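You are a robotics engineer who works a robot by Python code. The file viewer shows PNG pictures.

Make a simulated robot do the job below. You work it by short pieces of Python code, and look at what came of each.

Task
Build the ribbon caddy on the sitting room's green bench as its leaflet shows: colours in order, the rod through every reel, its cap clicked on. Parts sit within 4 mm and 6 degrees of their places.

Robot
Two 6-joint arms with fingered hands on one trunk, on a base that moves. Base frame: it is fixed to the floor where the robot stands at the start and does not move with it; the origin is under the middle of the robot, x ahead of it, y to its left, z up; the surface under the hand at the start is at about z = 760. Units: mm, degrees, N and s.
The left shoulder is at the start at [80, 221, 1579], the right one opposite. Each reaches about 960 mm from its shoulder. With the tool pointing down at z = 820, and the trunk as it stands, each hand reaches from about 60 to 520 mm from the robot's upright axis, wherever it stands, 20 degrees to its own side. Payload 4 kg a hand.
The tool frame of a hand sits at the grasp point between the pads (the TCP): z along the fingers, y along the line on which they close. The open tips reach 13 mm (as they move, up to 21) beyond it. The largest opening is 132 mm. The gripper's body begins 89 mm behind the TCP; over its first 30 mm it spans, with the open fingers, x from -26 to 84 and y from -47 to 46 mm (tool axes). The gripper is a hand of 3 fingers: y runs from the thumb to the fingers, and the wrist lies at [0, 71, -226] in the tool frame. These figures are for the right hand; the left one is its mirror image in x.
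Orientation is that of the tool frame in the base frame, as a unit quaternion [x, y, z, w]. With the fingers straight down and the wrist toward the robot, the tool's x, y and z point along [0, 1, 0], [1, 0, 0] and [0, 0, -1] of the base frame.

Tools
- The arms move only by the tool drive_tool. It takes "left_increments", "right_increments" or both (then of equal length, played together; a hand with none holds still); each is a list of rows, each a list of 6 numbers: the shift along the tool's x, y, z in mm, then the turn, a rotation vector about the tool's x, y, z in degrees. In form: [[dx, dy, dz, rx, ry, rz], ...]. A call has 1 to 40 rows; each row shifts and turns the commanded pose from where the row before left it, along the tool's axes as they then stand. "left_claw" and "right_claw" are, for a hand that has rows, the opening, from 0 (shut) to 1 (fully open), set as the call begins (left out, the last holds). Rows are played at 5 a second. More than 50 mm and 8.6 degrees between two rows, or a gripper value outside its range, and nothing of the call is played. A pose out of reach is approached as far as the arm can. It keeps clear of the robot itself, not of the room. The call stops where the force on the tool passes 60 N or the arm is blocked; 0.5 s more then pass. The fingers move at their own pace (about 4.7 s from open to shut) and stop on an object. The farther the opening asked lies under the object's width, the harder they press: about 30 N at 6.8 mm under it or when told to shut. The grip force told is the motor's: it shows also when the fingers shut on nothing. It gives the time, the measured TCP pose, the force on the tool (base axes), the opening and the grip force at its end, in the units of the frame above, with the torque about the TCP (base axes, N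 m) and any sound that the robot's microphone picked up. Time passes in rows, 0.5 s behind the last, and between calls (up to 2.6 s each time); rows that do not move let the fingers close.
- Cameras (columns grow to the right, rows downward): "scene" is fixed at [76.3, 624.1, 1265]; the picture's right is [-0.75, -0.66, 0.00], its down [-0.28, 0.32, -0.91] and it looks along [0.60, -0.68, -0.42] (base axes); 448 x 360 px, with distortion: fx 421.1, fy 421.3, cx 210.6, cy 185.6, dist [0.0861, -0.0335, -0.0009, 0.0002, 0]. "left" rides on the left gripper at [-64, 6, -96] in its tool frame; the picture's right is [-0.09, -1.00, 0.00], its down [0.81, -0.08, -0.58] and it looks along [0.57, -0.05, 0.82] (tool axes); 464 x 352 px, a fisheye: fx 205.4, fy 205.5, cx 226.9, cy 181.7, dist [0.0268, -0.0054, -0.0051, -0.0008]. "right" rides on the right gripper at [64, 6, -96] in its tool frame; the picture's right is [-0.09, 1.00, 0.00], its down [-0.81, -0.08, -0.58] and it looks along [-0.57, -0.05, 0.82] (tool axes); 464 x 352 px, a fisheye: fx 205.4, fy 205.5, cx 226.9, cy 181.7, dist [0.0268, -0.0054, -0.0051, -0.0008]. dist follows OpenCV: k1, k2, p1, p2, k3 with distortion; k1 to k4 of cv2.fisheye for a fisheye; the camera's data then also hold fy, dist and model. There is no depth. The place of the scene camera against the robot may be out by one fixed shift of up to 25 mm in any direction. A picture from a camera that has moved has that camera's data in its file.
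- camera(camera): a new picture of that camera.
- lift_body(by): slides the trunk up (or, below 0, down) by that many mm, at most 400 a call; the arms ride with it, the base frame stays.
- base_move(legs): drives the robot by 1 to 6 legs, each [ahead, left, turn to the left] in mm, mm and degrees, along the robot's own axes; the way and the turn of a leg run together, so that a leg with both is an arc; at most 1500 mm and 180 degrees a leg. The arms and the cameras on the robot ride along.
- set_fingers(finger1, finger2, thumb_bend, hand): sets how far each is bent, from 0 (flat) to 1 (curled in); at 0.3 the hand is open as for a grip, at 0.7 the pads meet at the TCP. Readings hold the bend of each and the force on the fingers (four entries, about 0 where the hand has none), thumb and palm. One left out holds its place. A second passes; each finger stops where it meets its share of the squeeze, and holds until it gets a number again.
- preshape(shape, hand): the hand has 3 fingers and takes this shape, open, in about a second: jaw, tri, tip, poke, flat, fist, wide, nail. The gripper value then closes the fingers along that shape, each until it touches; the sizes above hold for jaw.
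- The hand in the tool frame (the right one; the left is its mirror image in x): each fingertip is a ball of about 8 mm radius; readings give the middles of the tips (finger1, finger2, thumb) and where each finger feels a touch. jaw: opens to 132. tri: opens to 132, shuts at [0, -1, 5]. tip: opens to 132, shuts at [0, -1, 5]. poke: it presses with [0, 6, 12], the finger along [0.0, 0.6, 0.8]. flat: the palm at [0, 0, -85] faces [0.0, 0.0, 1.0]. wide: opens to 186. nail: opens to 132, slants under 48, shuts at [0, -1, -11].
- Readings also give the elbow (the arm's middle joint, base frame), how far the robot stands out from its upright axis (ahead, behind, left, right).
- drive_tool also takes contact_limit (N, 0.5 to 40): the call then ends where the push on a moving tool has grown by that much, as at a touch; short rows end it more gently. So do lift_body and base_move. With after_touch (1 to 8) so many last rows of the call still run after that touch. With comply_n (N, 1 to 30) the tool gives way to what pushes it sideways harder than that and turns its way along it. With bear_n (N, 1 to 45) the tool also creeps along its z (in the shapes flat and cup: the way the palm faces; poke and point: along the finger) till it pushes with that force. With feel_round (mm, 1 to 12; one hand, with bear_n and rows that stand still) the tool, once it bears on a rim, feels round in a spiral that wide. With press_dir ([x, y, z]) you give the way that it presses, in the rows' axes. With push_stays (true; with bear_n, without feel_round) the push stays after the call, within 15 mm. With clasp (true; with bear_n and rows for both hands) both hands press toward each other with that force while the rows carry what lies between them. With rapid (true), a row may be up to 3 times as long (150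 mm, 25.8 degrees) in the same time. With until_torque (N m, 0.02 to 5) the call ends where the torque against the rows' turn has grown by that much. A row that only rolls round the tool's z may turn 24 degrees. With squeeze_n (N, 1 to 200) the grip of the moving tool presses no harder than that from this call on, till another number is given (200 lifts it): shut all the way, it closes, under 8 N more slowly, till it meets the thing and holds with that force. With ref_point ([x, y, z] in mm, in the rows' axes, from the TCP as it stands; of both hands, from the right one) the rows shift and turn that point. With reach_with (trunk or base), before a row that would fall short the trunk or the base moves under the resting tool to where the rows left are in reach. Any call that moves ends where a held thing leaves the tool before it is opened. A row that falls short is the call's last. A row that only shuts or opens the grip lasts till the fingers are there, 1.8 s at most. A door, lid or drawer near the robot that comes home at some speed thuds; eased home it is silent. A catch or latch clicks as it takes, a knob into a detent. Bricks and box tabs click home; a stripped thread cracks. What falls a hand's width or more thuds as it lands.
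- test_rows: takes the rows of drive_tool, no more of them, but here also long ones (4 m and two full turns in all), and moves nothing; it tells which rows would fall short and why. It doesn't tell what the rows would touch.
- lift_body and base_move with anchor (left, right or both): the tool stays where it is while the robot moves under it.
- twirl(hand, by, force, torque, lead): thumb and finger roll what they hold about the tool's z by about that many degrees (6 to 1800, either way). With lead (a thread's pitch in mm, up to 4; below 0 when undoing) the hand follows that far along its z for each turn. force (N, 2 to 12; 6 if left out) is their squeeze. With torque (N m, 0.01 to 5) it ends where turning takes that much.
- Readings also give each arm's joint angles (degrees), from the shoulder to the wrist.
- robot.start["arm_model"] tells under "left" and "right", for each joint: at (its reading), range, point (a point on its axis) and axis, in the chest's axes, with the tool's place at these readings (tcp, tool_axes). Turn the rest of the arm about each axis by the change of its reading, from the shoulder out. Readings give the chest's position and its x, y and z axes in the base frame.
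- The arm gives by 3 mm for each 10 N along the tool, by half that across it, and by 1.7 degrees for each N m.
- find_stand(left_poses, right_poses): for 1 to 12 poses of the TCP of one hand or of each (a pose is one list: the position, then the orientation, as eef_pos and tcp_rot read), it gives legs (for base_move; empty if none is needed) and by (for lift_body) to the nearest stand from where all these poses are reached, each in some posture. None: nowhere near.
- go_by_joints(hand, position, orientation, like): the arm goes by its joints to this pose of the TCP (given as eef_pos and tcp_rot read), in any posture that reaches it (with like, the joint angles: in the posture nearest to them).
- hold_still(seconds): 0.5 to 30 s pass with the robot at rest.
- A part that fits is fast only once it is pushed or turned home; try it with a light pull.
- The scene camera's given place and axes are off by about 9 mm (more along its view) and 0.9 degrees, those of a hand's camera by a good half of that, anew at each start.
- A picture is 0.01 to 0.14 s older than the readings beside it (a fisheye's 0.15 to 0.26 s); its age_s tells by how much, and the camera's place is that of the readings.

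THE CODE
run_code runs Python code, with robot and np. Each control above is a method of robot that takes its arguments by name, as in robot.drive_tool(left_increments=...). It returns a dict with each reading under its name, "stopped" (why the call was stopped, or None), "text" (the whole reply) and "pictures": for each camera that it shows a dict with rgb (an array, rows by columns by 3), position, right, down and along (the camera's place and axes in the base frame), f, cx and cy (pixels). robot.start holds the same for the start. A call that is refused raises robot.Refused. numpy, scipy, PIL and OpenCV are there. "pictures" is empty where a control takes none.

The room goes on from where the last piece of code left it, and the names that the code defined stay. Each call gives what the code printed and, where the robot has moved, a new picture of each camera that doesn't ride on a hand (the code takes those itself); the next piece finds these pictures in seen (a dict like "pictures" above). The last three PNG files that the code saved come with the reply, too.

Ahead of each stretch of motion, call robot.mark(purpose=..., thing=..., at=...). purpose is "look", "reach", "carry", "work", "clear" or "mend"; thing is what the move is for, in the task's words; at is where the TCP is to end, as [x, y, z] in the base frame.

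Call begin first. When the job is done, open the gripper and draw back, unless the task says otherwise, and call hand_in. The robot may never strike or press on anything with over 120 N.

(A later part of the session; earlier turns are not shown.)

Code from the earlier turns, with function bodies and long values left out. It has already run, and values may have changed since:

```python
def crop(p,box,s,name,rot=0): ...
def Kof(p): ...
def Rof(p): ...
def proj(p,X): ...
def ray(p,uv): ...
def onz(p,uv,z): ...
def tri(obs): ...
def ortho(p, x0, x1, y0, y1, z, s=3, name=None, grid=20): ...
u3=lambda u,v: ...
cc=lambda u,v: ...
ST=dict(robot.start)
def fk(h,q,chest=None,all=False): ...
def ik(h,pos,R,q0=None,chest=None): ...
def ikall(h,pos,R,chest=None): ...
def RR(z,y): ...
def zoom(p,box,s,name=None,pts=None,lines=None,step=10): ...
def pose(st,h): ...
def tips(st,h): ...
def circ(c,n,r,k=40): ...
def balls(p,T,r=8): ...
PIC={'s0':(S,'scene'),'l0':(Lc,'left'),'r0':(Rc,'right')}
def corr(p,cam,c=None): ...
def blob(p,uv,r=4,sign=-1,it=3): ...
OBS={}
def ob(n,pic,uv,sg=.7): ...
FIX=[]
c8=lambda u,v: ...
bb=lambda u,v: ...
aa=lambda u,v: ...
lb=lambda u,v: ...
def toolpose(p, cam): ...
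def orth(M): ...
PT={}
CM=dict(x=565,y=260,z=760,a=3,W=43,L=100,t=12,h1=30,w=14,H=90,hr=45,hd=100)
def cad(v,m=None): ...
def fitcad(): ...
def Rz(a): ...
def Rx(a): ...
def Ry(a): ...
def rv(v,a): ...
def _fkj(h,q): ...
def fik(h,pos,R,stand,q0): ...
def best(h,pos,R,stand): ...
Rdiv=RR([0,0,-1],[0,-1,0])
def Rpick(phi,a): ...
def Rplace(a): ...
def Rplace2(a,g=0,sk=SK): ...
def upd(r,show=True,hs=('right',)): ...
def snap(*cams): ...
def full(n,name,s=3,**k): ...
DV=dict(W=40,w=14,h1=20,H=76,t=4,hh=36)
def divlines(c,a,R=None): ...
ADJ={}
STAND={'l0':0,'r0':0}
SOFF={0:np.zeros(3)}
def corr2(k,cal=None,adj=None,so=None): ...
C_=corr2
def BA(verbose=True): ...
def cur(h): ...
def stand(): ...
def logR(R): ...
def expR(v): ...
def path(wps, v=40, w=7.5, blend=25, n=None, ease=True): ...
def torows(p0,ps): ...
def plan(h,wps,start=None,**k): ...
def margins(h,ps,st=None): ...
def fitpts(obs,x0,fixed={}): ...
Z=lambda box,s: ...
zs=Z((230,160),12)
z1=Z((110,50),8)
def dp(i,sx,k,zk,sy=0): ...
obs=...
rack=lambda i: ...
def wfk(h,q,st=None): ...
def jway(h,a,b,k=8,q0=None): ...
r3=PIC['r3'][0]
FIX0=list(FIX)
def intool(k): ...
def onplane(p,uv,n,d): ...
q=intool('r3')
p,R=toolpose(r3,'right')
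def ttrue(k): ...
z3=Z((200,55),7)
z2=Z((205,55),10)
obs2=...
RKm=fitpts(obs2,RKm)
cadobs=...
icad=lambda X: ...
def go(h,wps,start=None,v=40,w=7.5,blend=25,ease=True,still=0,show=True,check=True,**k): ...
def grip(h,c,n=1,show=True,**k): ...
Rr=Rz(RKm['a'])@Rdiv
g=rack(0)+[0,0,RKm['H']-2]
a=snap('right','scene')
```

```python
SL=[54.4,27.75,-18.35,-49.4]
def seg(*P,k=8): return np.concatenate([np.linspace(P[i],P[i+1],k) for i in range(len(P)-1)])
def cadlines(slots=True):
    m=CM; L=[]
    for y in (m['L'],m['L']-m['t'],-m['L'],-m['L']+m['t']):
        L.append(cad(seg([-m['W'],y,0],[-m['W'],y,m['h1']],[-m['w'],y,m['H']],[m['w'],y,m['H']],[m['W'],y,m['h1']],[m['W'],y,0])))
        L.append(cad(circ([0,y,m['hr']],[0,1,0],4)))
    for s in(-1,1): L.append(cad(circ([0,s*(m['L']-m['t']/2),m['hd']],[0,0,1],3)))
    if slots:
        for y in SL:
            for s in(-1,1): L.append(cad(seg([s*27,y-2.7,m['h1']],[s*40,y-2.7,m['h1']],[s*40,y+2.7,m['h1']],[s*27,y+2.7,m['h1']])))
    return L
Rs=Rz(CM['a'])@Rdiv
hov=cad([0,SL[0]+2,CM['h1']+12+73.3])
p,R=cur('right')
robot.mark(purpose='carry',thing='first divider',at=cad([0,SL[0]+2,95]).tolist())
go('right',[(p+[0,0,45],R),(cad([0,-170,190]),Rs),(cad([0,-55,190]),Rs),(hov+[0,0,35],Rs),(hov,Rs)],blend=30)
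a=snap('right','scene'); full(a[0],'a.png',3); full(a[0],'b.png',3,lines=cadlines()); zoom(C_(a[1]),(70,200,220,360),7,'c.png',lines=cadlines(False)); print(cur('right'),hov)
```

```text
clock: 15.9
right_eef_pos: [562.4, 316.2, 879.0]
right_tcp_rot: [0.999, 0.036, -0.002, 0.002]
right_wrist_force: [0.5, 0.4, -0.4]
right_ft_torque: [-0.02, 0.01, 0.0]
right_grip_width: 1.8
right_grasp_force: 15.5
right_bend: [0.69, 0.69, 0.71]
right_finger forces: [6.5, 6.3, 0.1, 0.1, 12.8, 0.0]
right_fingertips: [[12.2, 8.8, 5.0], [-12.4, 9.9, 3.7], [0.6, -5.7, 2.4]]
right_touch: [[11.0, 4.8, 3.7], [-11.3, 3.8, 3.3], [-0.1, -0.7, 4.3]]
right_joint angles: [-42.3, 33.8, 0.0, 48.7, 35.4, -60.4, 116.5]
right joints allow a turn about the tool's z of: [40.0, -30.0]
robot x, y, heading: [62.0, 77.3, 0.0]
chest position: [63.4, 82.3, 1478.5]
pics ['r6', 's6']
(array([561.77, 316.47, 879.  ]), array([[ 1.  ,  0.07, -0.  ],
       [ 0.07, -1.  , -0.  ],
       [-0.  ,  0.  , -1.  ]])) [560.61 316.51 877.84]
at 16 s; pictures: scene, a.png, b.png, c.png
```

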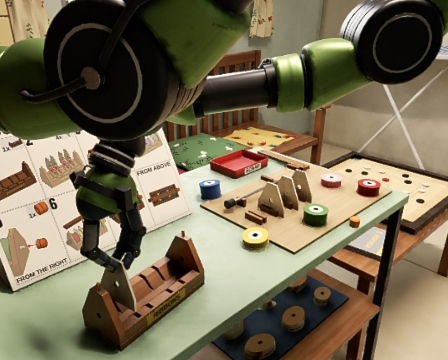

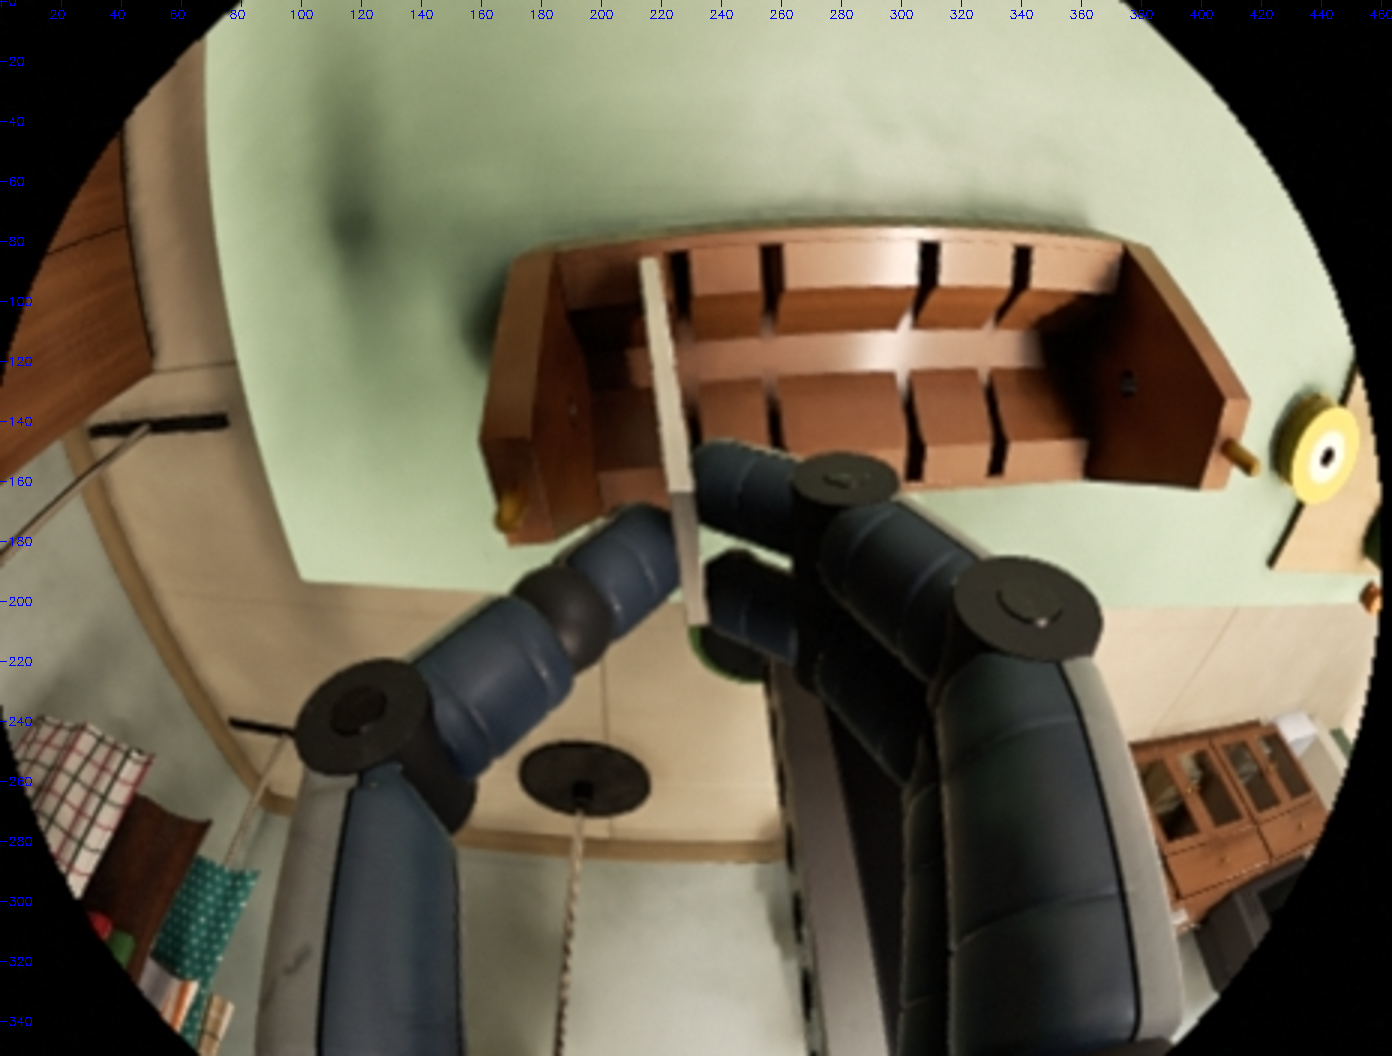

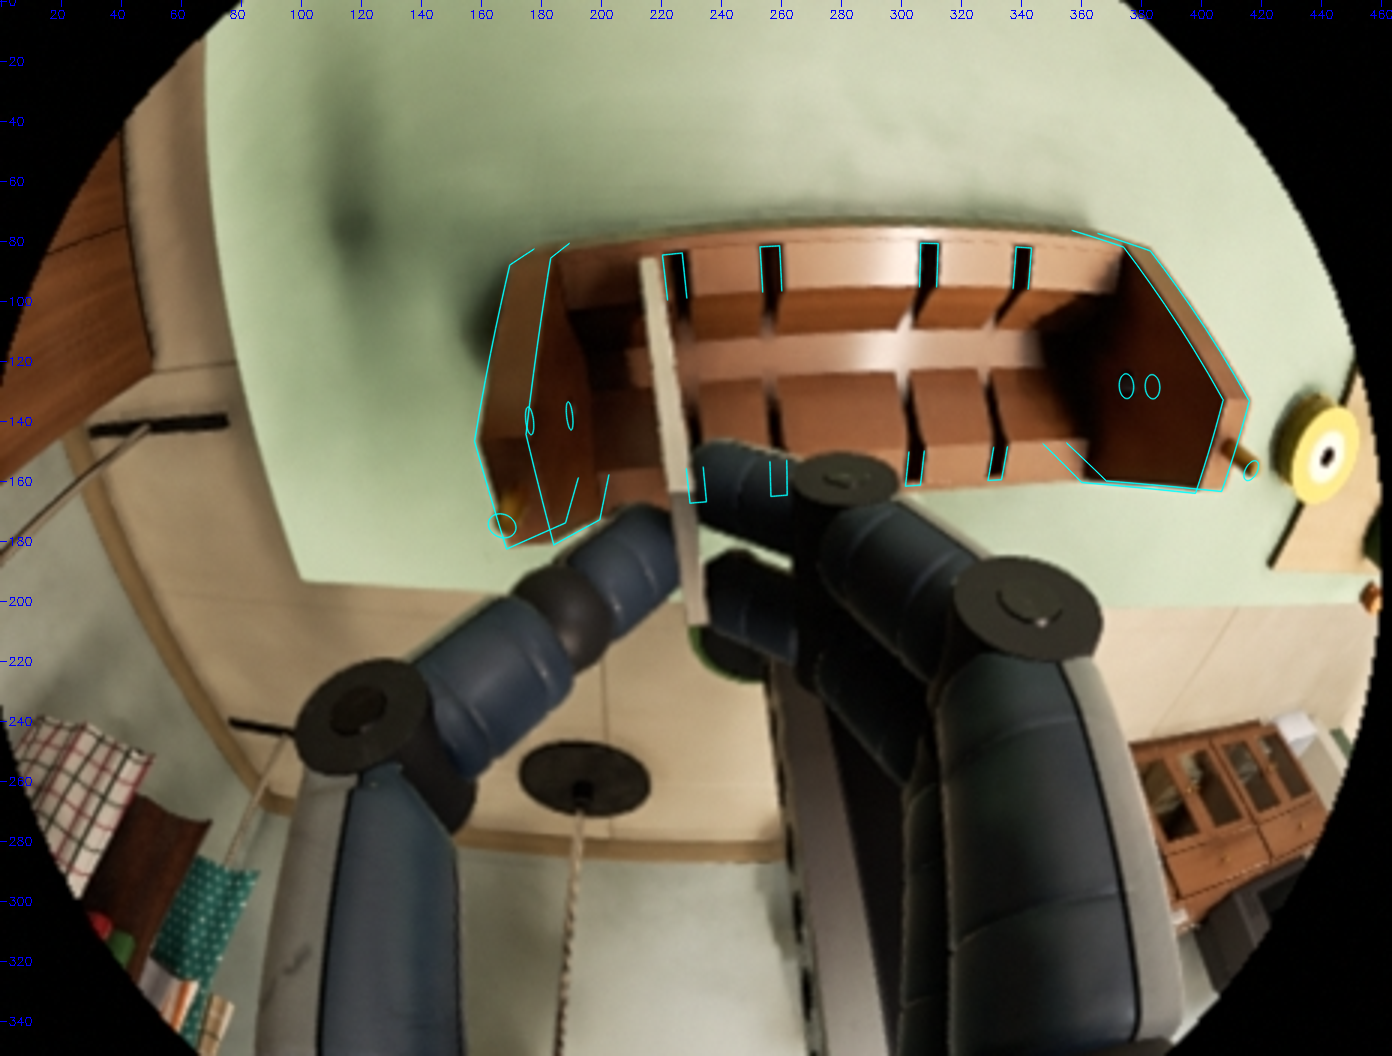

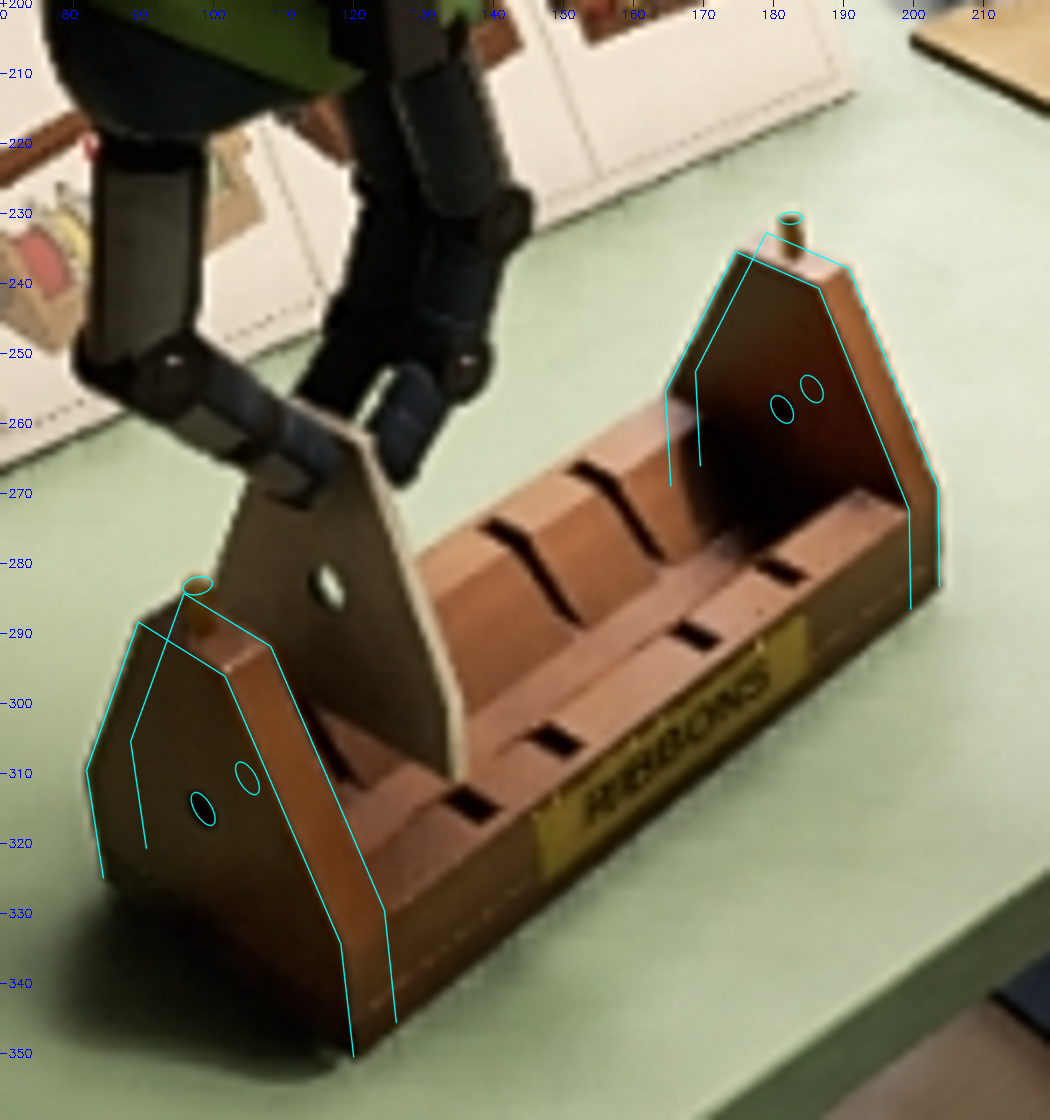

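```python
zoom(C_('r6'),(195,70,355,215),8,'a.png'); zoom(C_('s6'),(95,248,165,325),14,'b.png'); zoom(C_('r5'),(280,70,460,195),8,'c.png')
```

```text
at 16 s; pictures: a.png, b.png, c.png
```

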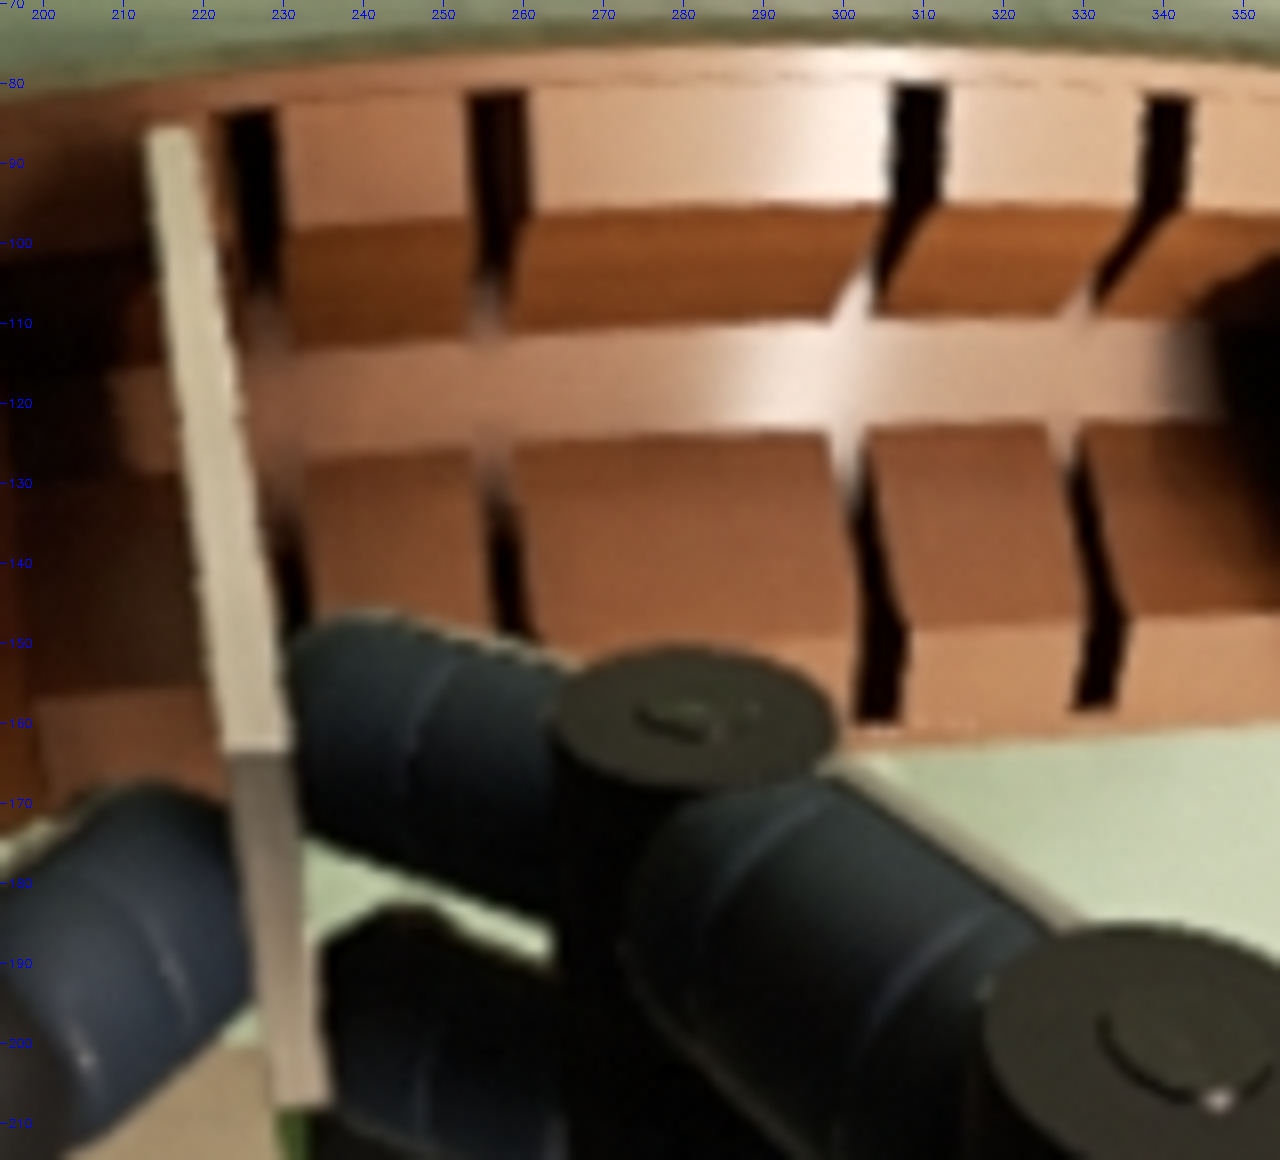

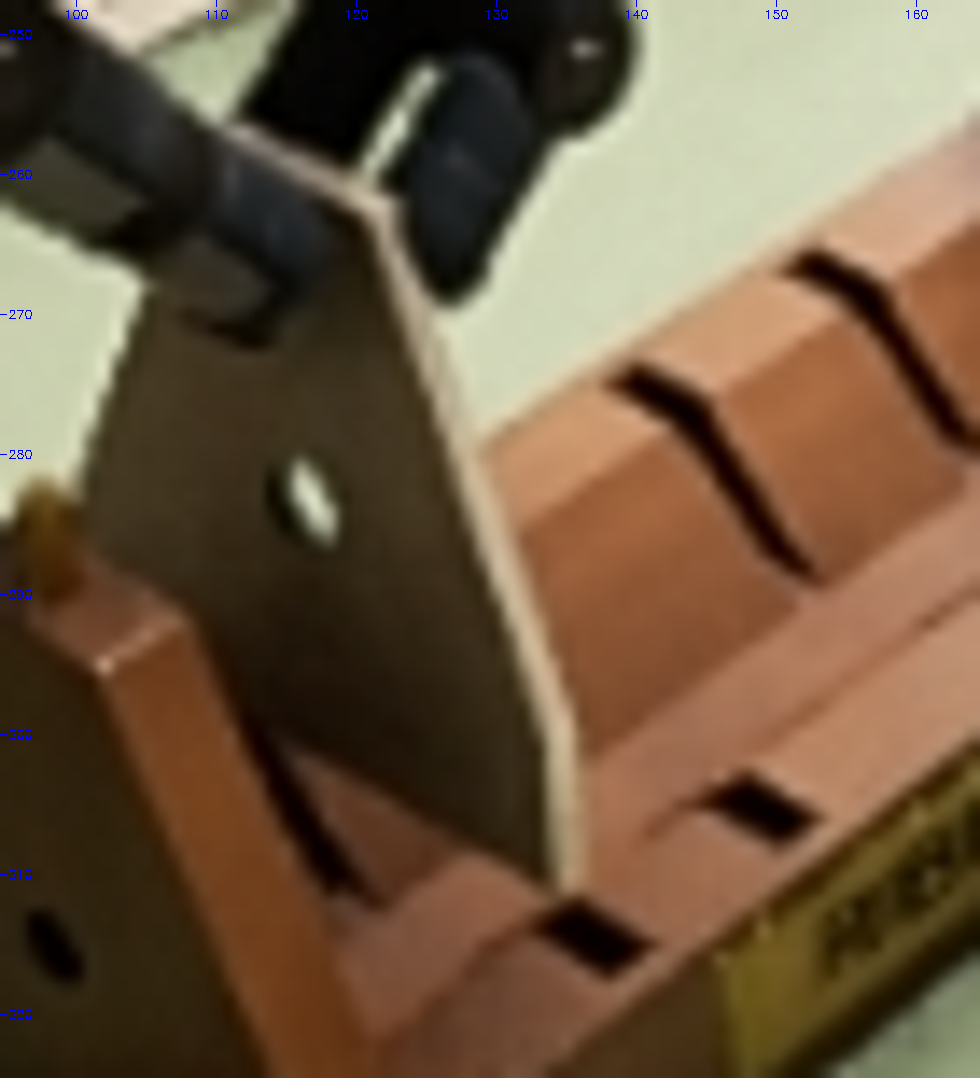

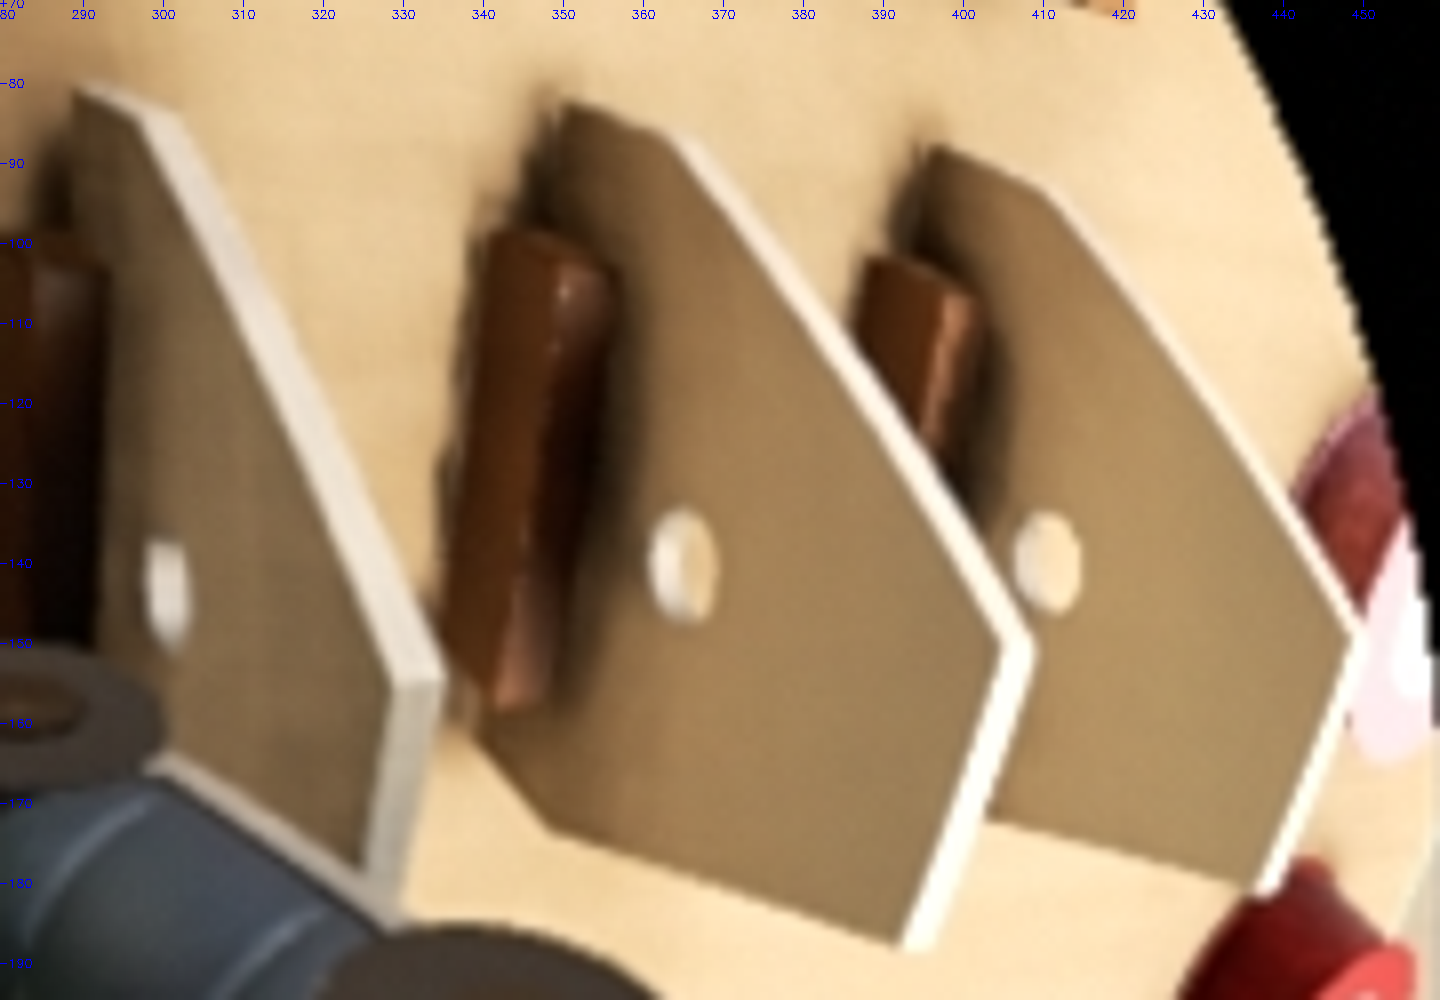

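```python
z6=Z((195,70),8); y6=Z((95,248),14); z5=Z((280,70),8)
r5=PIC['r5'][0]; r6=PIC['r6'][0]
for n,uv in [('s2f',(496,92)),('s3f',(920,84)),('s4f',(1170,94)),('s3n',(876,724)),('s4n',(1093,712))]: ob(n,'r6',z6(*uv),.3)
ob('dowL','r6',u3(505,523),.7); ob('dowR','r6',u3(1252,468),.7); ob('yellow','r6',blob(r6,u3(1327,456),5),.4); ob('bc','r6',u3(1271,569))
ob('holeRo','r5',blob(r5,u3(95,630),5),.4); ob('cnr','r5',u3(201,637)); ob('cfr','r5',u3(97,486)); ob('red','r5',blob(r5,u3(1339,609),4),.4); ob('bc','r5',u3(617,728))
BA(False); print(ADJ['r5'],ADJ['r6'])
for i,s in enumerate(SL): CM['s%d'%i]=s
CM['sw']=39.5
cadobs+=[('r6',u3(*uv),g) for uv,g in [((1150,247),lambda m:(m['W'],-m['L'],m['h1'])),((1250,398),lambda m:(m['w'],-m['L'],m['H'])),((1225,400),lambda m:(m['w'],-m['L']+m['t'],m['H'])),((1200,489),lambda m:(-m['w'],-m['L']+m['t'],m['H'])),((1225,488),lambda m:(-m['w'],-m['L'],m['H'])),((1084,479),lambda m:(-m['W'],-m['L']+m['t'],m['h1'])),((1128,384),lambda m:(0,-m['L']+m['t'],m['hr'])),((479,439),lambda m:(m['w'],m['L'],m['H'])),((529,436),lambda m:(m['w'],m['L']-m['t'],m['H'])),((509,547),lambda m:(-m['w'],m['L'],m['H'])),((512,262),lambda m:(m['W'],m['L'],m['h1'])),((505,523),lambda m:(0,m['L']-m['t']/2,m['hd'])),((1252,468),lambda m:(0,-m['L']+m['t']/2,m['hd']))]]
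for i,sx,uv in [(0,1,(249,109)),(1,1,(496,92)),(2,1,(920,84)),(3,1,(1170,94)),(2,-1,(876,724)),(3,-1,(1093,712))]:
    cadobs.append(('r6',z6(*uv),lambda m,i=i,sx=sx:(sx*m['sw'],m['s%d'%i],m['h1'])))
for i,sx,uv in [(0,-1,(630,960)),(1,-1,(798,833)),(2,1,(626,374)),(3,1,(800,258))]:
    cadobs.append(('s6',y6(*uv),lambda m,i=i,sx=sx:(sx*m['sw'],m['s%d'%i],m['h1'])))
fitcad(); SL=[CM['s%d'%i] for i in range(4)]
print('slot w',[np.ptp(icad(onz(C_('r6'),[z6(*a),z6(*b)],CM['z']+CM['h1']))[:,1]) for a,b in [((467,110),(527,110)),((892,110),(947,110))]])
def hp(pre,sx,k,zk,sy=0):
    return lambda m:np.array([m[pre+'x'],m[pre+'y'],m[pre+'z']])+Rz(m[pre+'a'])@Rx(m[pre+'rx'])@Ry(m.get(pre+'ry',0))@[sx*m[k],2*sy,m[zk] if zk else 0]
oh=[('r6',z6(166,126),hp('h',1,'W','h1')),('r6',z6(256,752),hp('h',1,'w','H')),('r6',z6(303,1108),hp('h',-1,'w','H')),
('s6',y6(562,893),hp('h',-1,'W',None)),('s6',y6(557,730),hp('h',-1,'W','h1')),('s6',y6(376,207),hp('h',-1,'w','H')),('s6',y6(226,122),hp('h',1,'w','H')),('s6',y6(312,502),hp('h',0,'w','hh'))]
o3=[('r5',z5(565,100),hp('c',1,'W',None,1)),('r5',z5(665,133),hp('c',1,'W','h1',1)),('r5',z5(1018,648),hp('c',1,'w','H')),('r5',z5(915,950),hp('c',-1,'w','H')),('r5',z5(550,830),hp('c',-1,'W','h1',1)),('r5',z5(684,566),hp('c',0,'W','hh',1)),
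('r3',z3(1006,563),hp('c',-1,'w','H')),('r3',z3(1031,347),hp('c',1,'w','H')),('r3',z3(852,99),hp('c',1,'W','h1')),('r3',z3(799,90),hp('c',1,'W',None,1)),('r3',z3(821,571),hp('c',-1,'W','h1',1)),('r3',z3(868,368),hp('c',0,'W','hh',1)),('r1',z1(208,796),hp('c',-1,'w','H')),('r1',z1(358,788),hp('c',1,'w','H')),('s0',zs(634,194),hp('c',1,'w','H'))]
c=rack(2)
m=fitpts(oh+o3,dict(hx=561,hy=316,hz=805,ha=4,hrx=0,hry=0,cx=c[0],cy=c[1],cz=c[2],ca=-5,crx=0,W=39,w=14,H=75,hh=32,h1=20))
print(icad([m['hx'],m['hy'],m['hz']]),SL[0]); print(ttrue('r6'))
```

```text
scene [-7.08  0.57 19.52 -0.15 -1.06 -0.19] +- [2.92 3.71 2.05 0.24 0.18 0.16]
left [-6.09  1.61 -8.09 -0.15  0.03  0.39] +- [1.05 0.8  0.93 0.28 0.26 0.18]
right [ 0.83 -4.84  8.19  0.12 -0.24  0.46] +- [0.4  0.4  0.6  0.15 0.12 0.11]
rms 0.5117735413551845 {0: array([ 0.7 , -0.89,  0.08]), 1: array([3.46, 3.38, 0.11])}
  out r3 red [-0.97 -0.61]
[0.57 0.23 0.93 0.   0.06 0.02] [-0.04  0.07 -0.1  -0.01  0.02  0.06]
{'x': 565.1, 'y': 259.4, 'z': 761.2, 'a': 4.0, 'W': 43.3, 'L': 99.4, 't': 11.5, 'h1': 31.0, 'w': 14.0, 'H': 87.2, 'hr': 44.1, 'hd': 99.6, 's0': 53.5, 's1': 28.1, 's2': -18.1, 's3': -49.0, 'sw': 39.8} 0.3062691414580412
slot w [np.float64(6.216978558751308), np.float64(6.422760978876896)]
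{'hx': 565.6, 'hy': 319.9, 'hz': 805.6, 'ha': 5.1, 'hrx': 3.7, 'hry': -2.5, 'cx': 581.7, 'cy': -195.3, 'cz': 768.5, 'ca': -4.3, 'crx': -0.9, 'W': 39.7, 'w': 14.3, 'H': 76.4, 'hh': 32.4, 'h1': 19.4} rms 0.52
[ 4.7  60.28 44.36] 53.494044729886724
(array([561.75, 316.49, 879.13]), array([[ 1.  ,  0.07, -0.  ],
       [ 0.07, -1.  , -0.  ],
       [-0.  ,  0.  , -1.  ]]))
at 16 s; pictures: none, as the robot has not moved
```

```python
DV.update(W=39.3,w=14.2,H=76.2,hh=32.4,h1=19.4)
t5=ttrue('r5'); t6=ttrue('r6')
print(np.degrees(logR(t5[1]@Rdiv.T)),np.degrees(logR(t6[1]@Rdiv.T)))
for uv,z in [((658,259),19.4),((682,492),76.2),((697,626),76.2)]:
    X=onz(C_('r5'),u3(*uv),768.5+z); print(X,t5[1].T@(X-t5[0]),icad(t6[0]+t6[1]@t5[1].T@(X-t5[0])))
mh=fitpts(oh,dict(hx=561,hy=316,hz=805,ha=4,hrx=0),DV); print(icad([mh['hx'],mh['hy'],mh['hz']]))
for k,uv,g in oh: print(k,proj(C_(k),g({**DV,**mh}))-uv)
c=np.array([mh['hx'],mh['hy'],mh['hz']]); L=divlines(c,0,Rz(mh['ha'])@Rx(mh['hrx']))
zoom(C_('s6'),(95,248,165,325),14,'b.png',lines=L+cadlines())
```

```text
[-0.24  0.15 -5.01] [-0.19  0.12  4.13]
[632.27 -88.85 787.9 ] [42.66 -0.35 54.11] [43.13 57.42 63.69]
[604.49 -88.52 844.7 ] [14.83  1.99 -2.62] [ 15.43  55.2  120.48]
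[576.06 -85.87 844.7 ] [-13.73   1.83  -2.55] [-13.13  55.29 120.47]
{'hx': 562.6, 'hy': 320.9, 'hz': 806.1, 'ha': 4.3, 'hrx': 4.6} rms 1.16
[ 1.72 61.45 44.84]
r6 [0.11 4.25]
r6 [ 0.06 -0.51]
r6 [-0.36 -0.27]
s6 [-0.12 -0.37]
s6 [0.06 0.65]
s6 [ 0.92 -0.37]
s6 [-0.79 -0.84]
s6 [ 0.07 -0.3 ]
at 16 s; pictures: b.png
```

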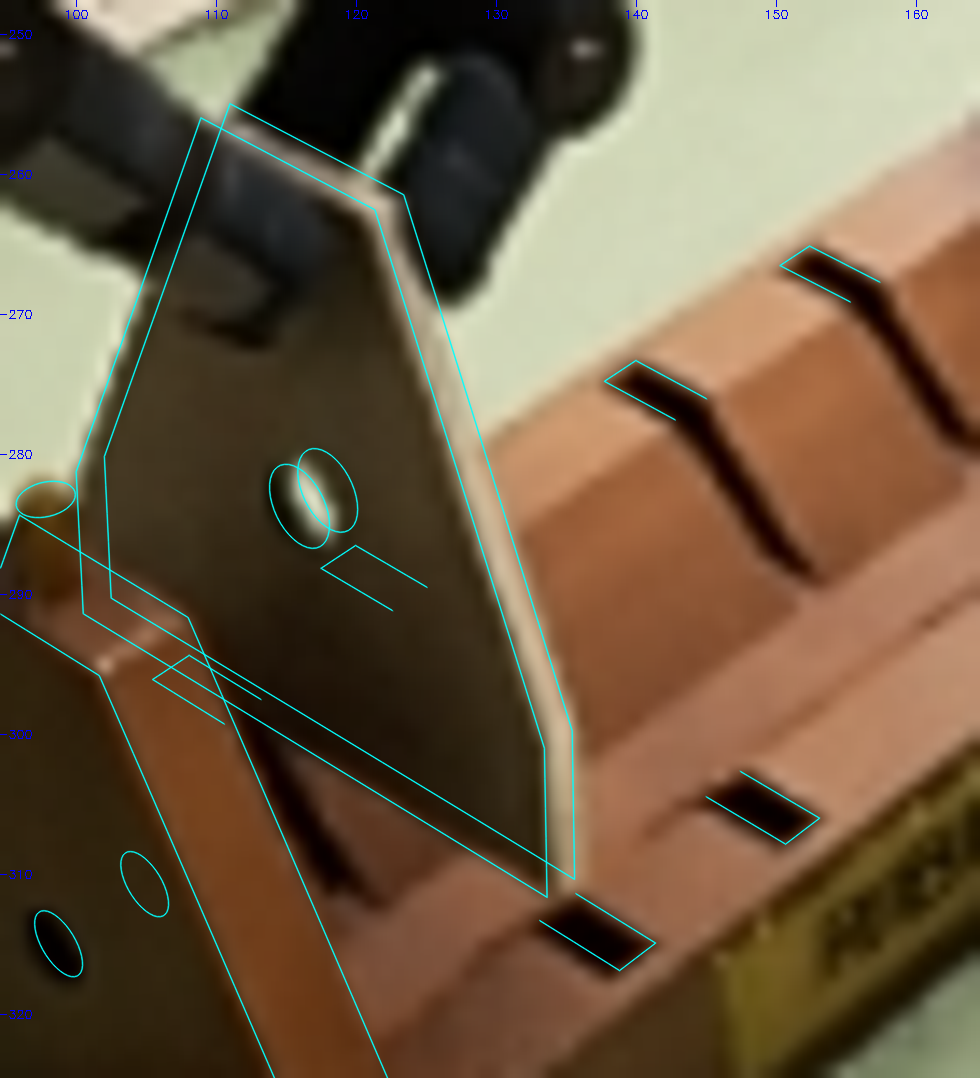

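```python
oh[0]=('r6',z6(166,126),hp('h',1,'W',None))
mh=fitpts(oh,dict(hx=561,hy=316,hz=805,ha=4,hrx=0,hry=0,W=39),DV); print(icad([mh['hx'],mh['hy'],mh['hz']]))
mh=fitpts(oh,dict(hx=561,hy=316,hz=805,ha=4,hrx=0,W=39),DV); print(icad([mh['hx'],mh['hy'],mh['hz']]))
for k,uv,g in oh: print(k,proj(C_(k),g({**DV,**mh}))-uv)
```

```text
{'hx': 562.9, 'hy': 320.3, 'hz': 805.7, 'ha': 4.3, 'hrx': 4.2, 'hry': -0.5, 'W': 39.1} rms 0.44
[ 2.  60.9 44.5]
{'hx': 562.4, 'hy': 320.5, 'hz': 805.9, 'ha': 4.0, 'hrx': 4.4, 'W': 39.5} rms 0.45
[ 1.51 61.15 44.68]
r6 [-0.1   0.23]
r6 [ 0.2 -0.2]
r6 [-0.52 -0.08]
s6 [ 0.11 -0.21]
s6 [0.25 0.83]
s6 [ 0.98 -0.21]
s6 [-0.65 -0.73]
s6 [ 0.26 -0.22]
at 16 s; pictures: none, as the robot has not moved
```

```python
p,R=cur('right'); dc=lambda v:Rz(CM['a'])@np.array(v,float)
robot.mark(purpose='carry',thing='first divider',at=(p+dc([-1.4,-7,-33])).tolist())
go('right',[(p+dc([-1.4,-7.6,-5]),R),(p+dc([-1.4,-7.6,-16]),R),(p+dc([-1.4,-7,-35]),R)],v=5,blend=3,contact_limit=4)
a=snap('right','scene'); zoom(C_(a[0]),(140,60,400,260),5,'a.png'); zoom(C_(a[1]),(70,220,220,360),7,'c.png'); print(icad(cur('right')[0]),ST['stopped'])
```

```text
clock: 17.8
right_eef_pos: [561.0, 309.2, 864.7]
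right_tcp_rot: [0.999, 0.036, -0.002, 0.002]
right_wrist_force: [0.4, 0.1, 1.6]
right_ft_torque: [0.0, 0.04, 0.01]
right_grip_width: 2.4
right_grasp_force: 14.8
right_bend: [0.7, 0.7, 0.71]
right_finger forces: [6.7, 7.0, 0.1, 0.0, 13.8, 0.0]
right_fingertips: [[12.2, 8.8, 5.0], [-12.4, 9.9, 3.7], [0.6, -5.7, 2.4]]
right_touch: [[11.2, 3.9, 4.6], [-11.5, 3.7, 4.6], [0.0, -0.2, 3.9]]
right_joint angles: [-41.7, 33.2, 0.0, 47.3, 36.3, -59.1, 114.6]
right joints allow a turn about the tool's z of: [40.0, -30.0]
robot x, y, heading: [62.0, 77.3, 0.0]
chest position: [63.4, 82.4, 1478.4]
stopped in row 7 (right hand): the force on the tool changed by as much as was asked; the commanded pose now lies on the row's line, as far along as the tool got
pics ['r7', 's7']
[ -1.18  49.61 102.85] stopped in row 7 (right hand): the force on the tool changed by as much as was asked; the commanded pose now lies on the row's line, as far along as the tool got
at 18 s; pictures: scene, a.png, c.png
```

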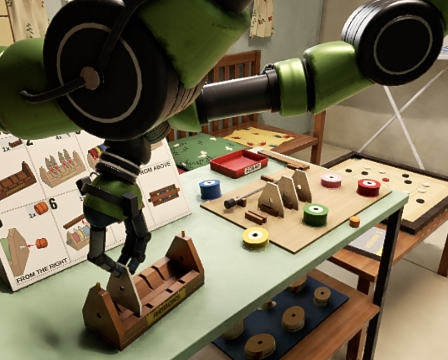

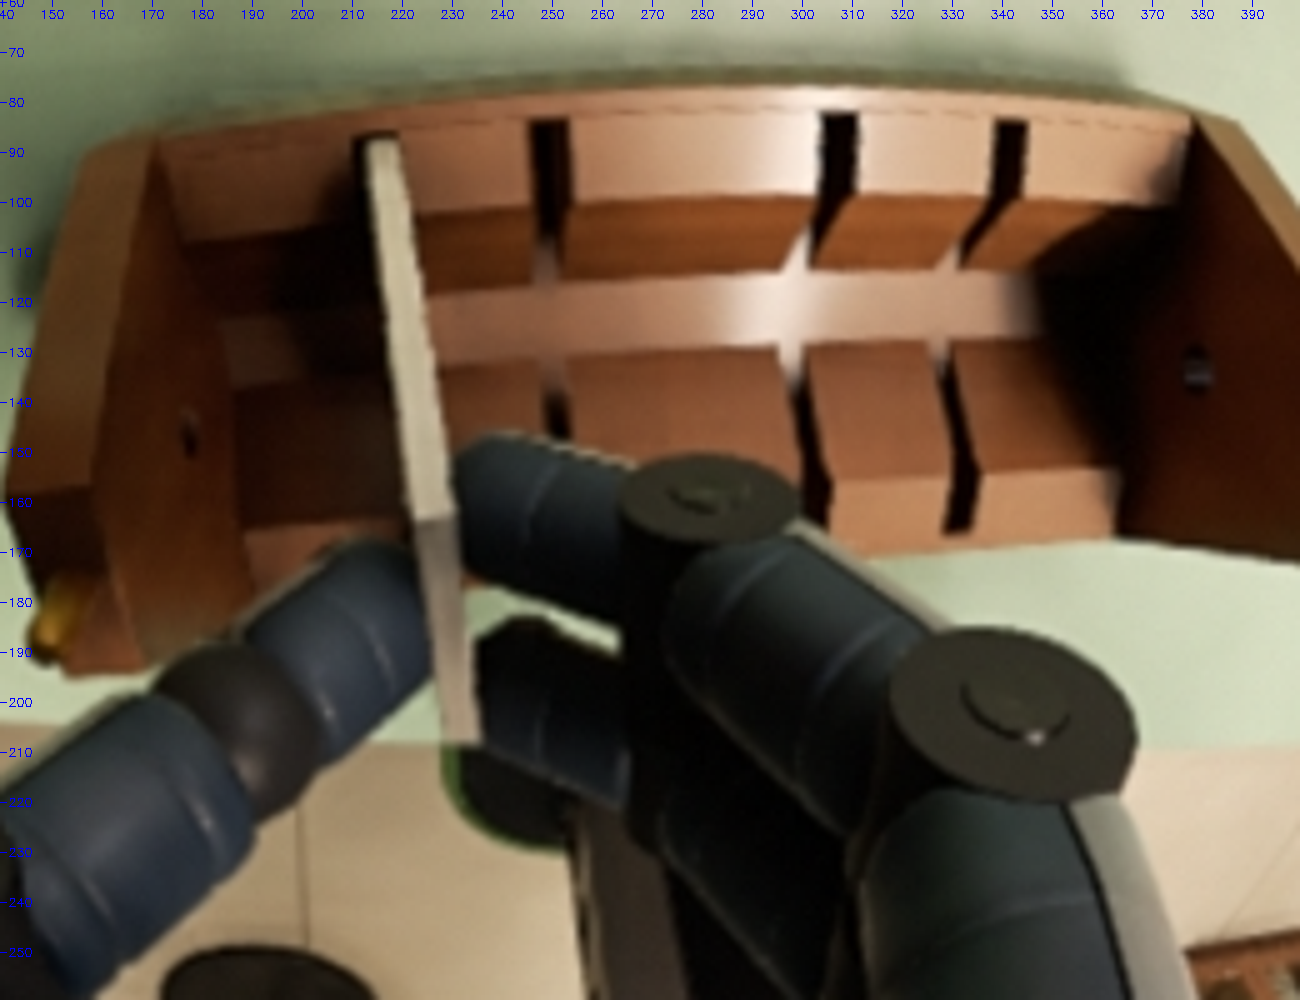

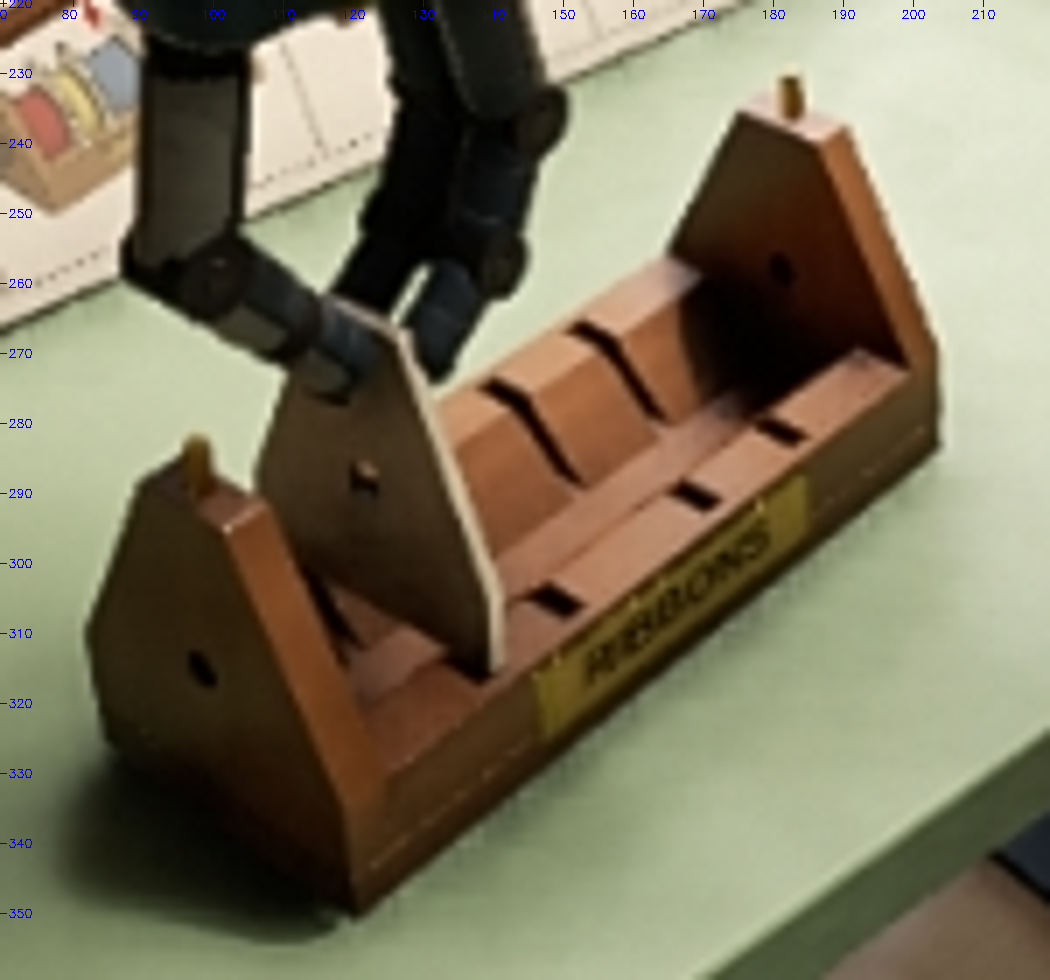

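```python
p,R=cur('right')
go('right',[(p+dc([0.3,1.3,0.3]),R),(p+dc([0.3,1.3,-3]),R),(p+dc([0.3,2.2,-21]),R)],v=3,blend=.5,contact_limit=4)
a=snap('right','scene'); zoom(C_(a[0]),(140,60,400,260),5,'a.png'); zoom(C_(a[1]),(70,220,220,360),7,'c.png'); print(icad(cur('right')[0]),ST['stopped'])
```

```text
clock: 19.2
right_eef_pos: [560.3, 310.2, 864.7]
right_tcp_rot: [0.999, 0.036, -0.002, 0.002]
right_wrist_force: [0.7, 0.0, 2.0]
right_ft_torque: [-0.01, -0.01, -0.03]
right_grip_width: 2.0
right_grasp_force: 15.2
right_bend: [0.7, 0.7, 0.7]
right_finger forces: [6.9, 6.5, 0.0, 0.0, 13.6, 0.1]
right_fingertips: [[12.2, 9.2, 3.8], [-11.8, 9.3, 3.6], [0.7, -7.0, 3.3]]
right_touch: [[11.0, 2.6, 4.8], [-11.6, 3.4, 4.0], [-0.2, -0.3, 4.2]]
right_joint angles: [-41.9, 33.3, 0.0, 47.2, 36.3, -59.0, 114.7]
right joints allow a turn about the tool's z of: [40.0, -30.0]
robot x, y, heading: [62.0, 77.3, 0.0]
chest position: [63.3, 82.4, 1478.4]
stopped in row 5 (right hand): the force on the tool changed by as much as was asked; the commanded pose now lies on the row's line, as far along as the tool got
pics ['r8', 's8']
[ -2.67  50.51 102.37] stopped in row 5 (right hand): the force on the tool changed by as much as was asked; the commanded pose now lies on the row's line, as far along as the tool got
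at 19 s; pictures: scene, a.png, c.png
```

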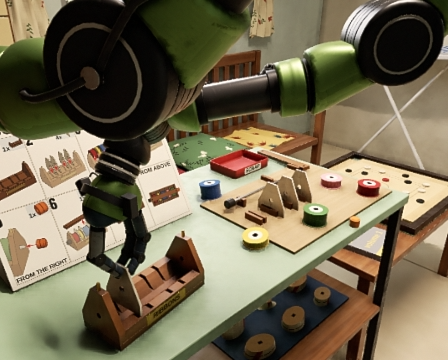

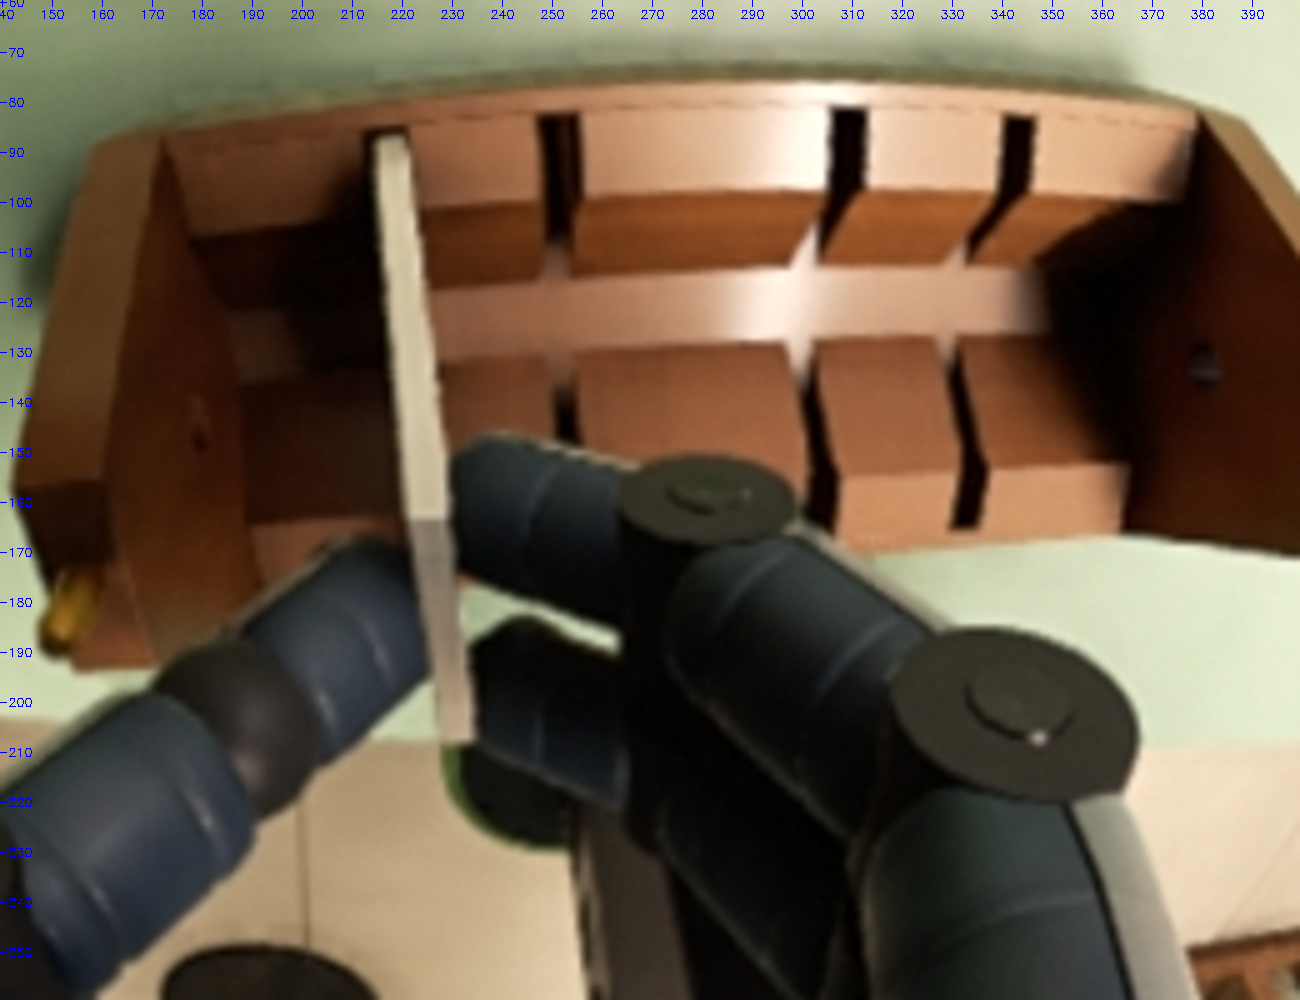

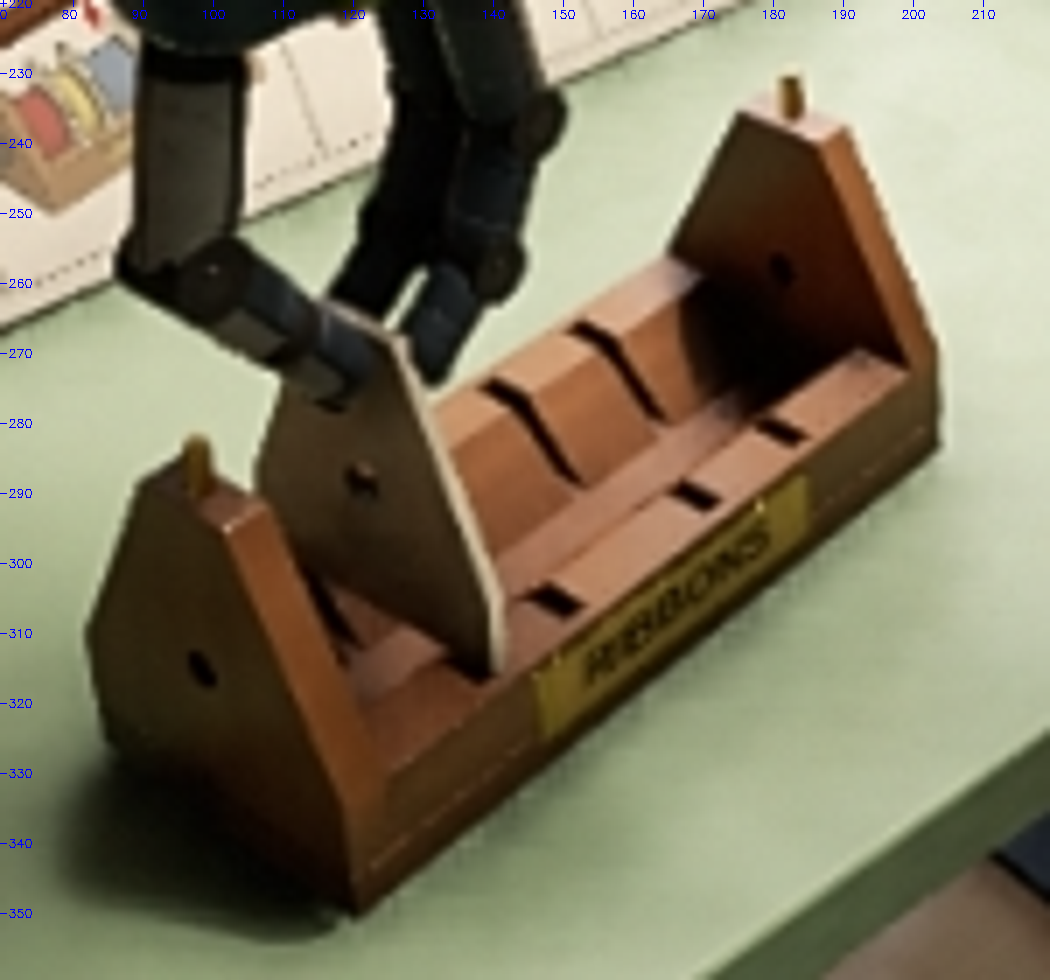

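```python
p,R=cur('right')
go('right',[(p+dc([0.5,0.5,2.5]),R)],v=3,show=False)
a=snap('right','scene'); zoom(C_(a[0]),(195,70,275,215),7,'a.png'); zoom(C_(a[1]),(110,280,165,330),18,'c.png',lines=cadlines()); print(icad(cur('right')[0]),ST['right_wrist_force'])
```

```text
pics ['r9', 's9']
[ -1.09  50.78 106.24] [0.4, 1.1, -0.5]
at 20 s; pictures: scene, a.png, c.png
```

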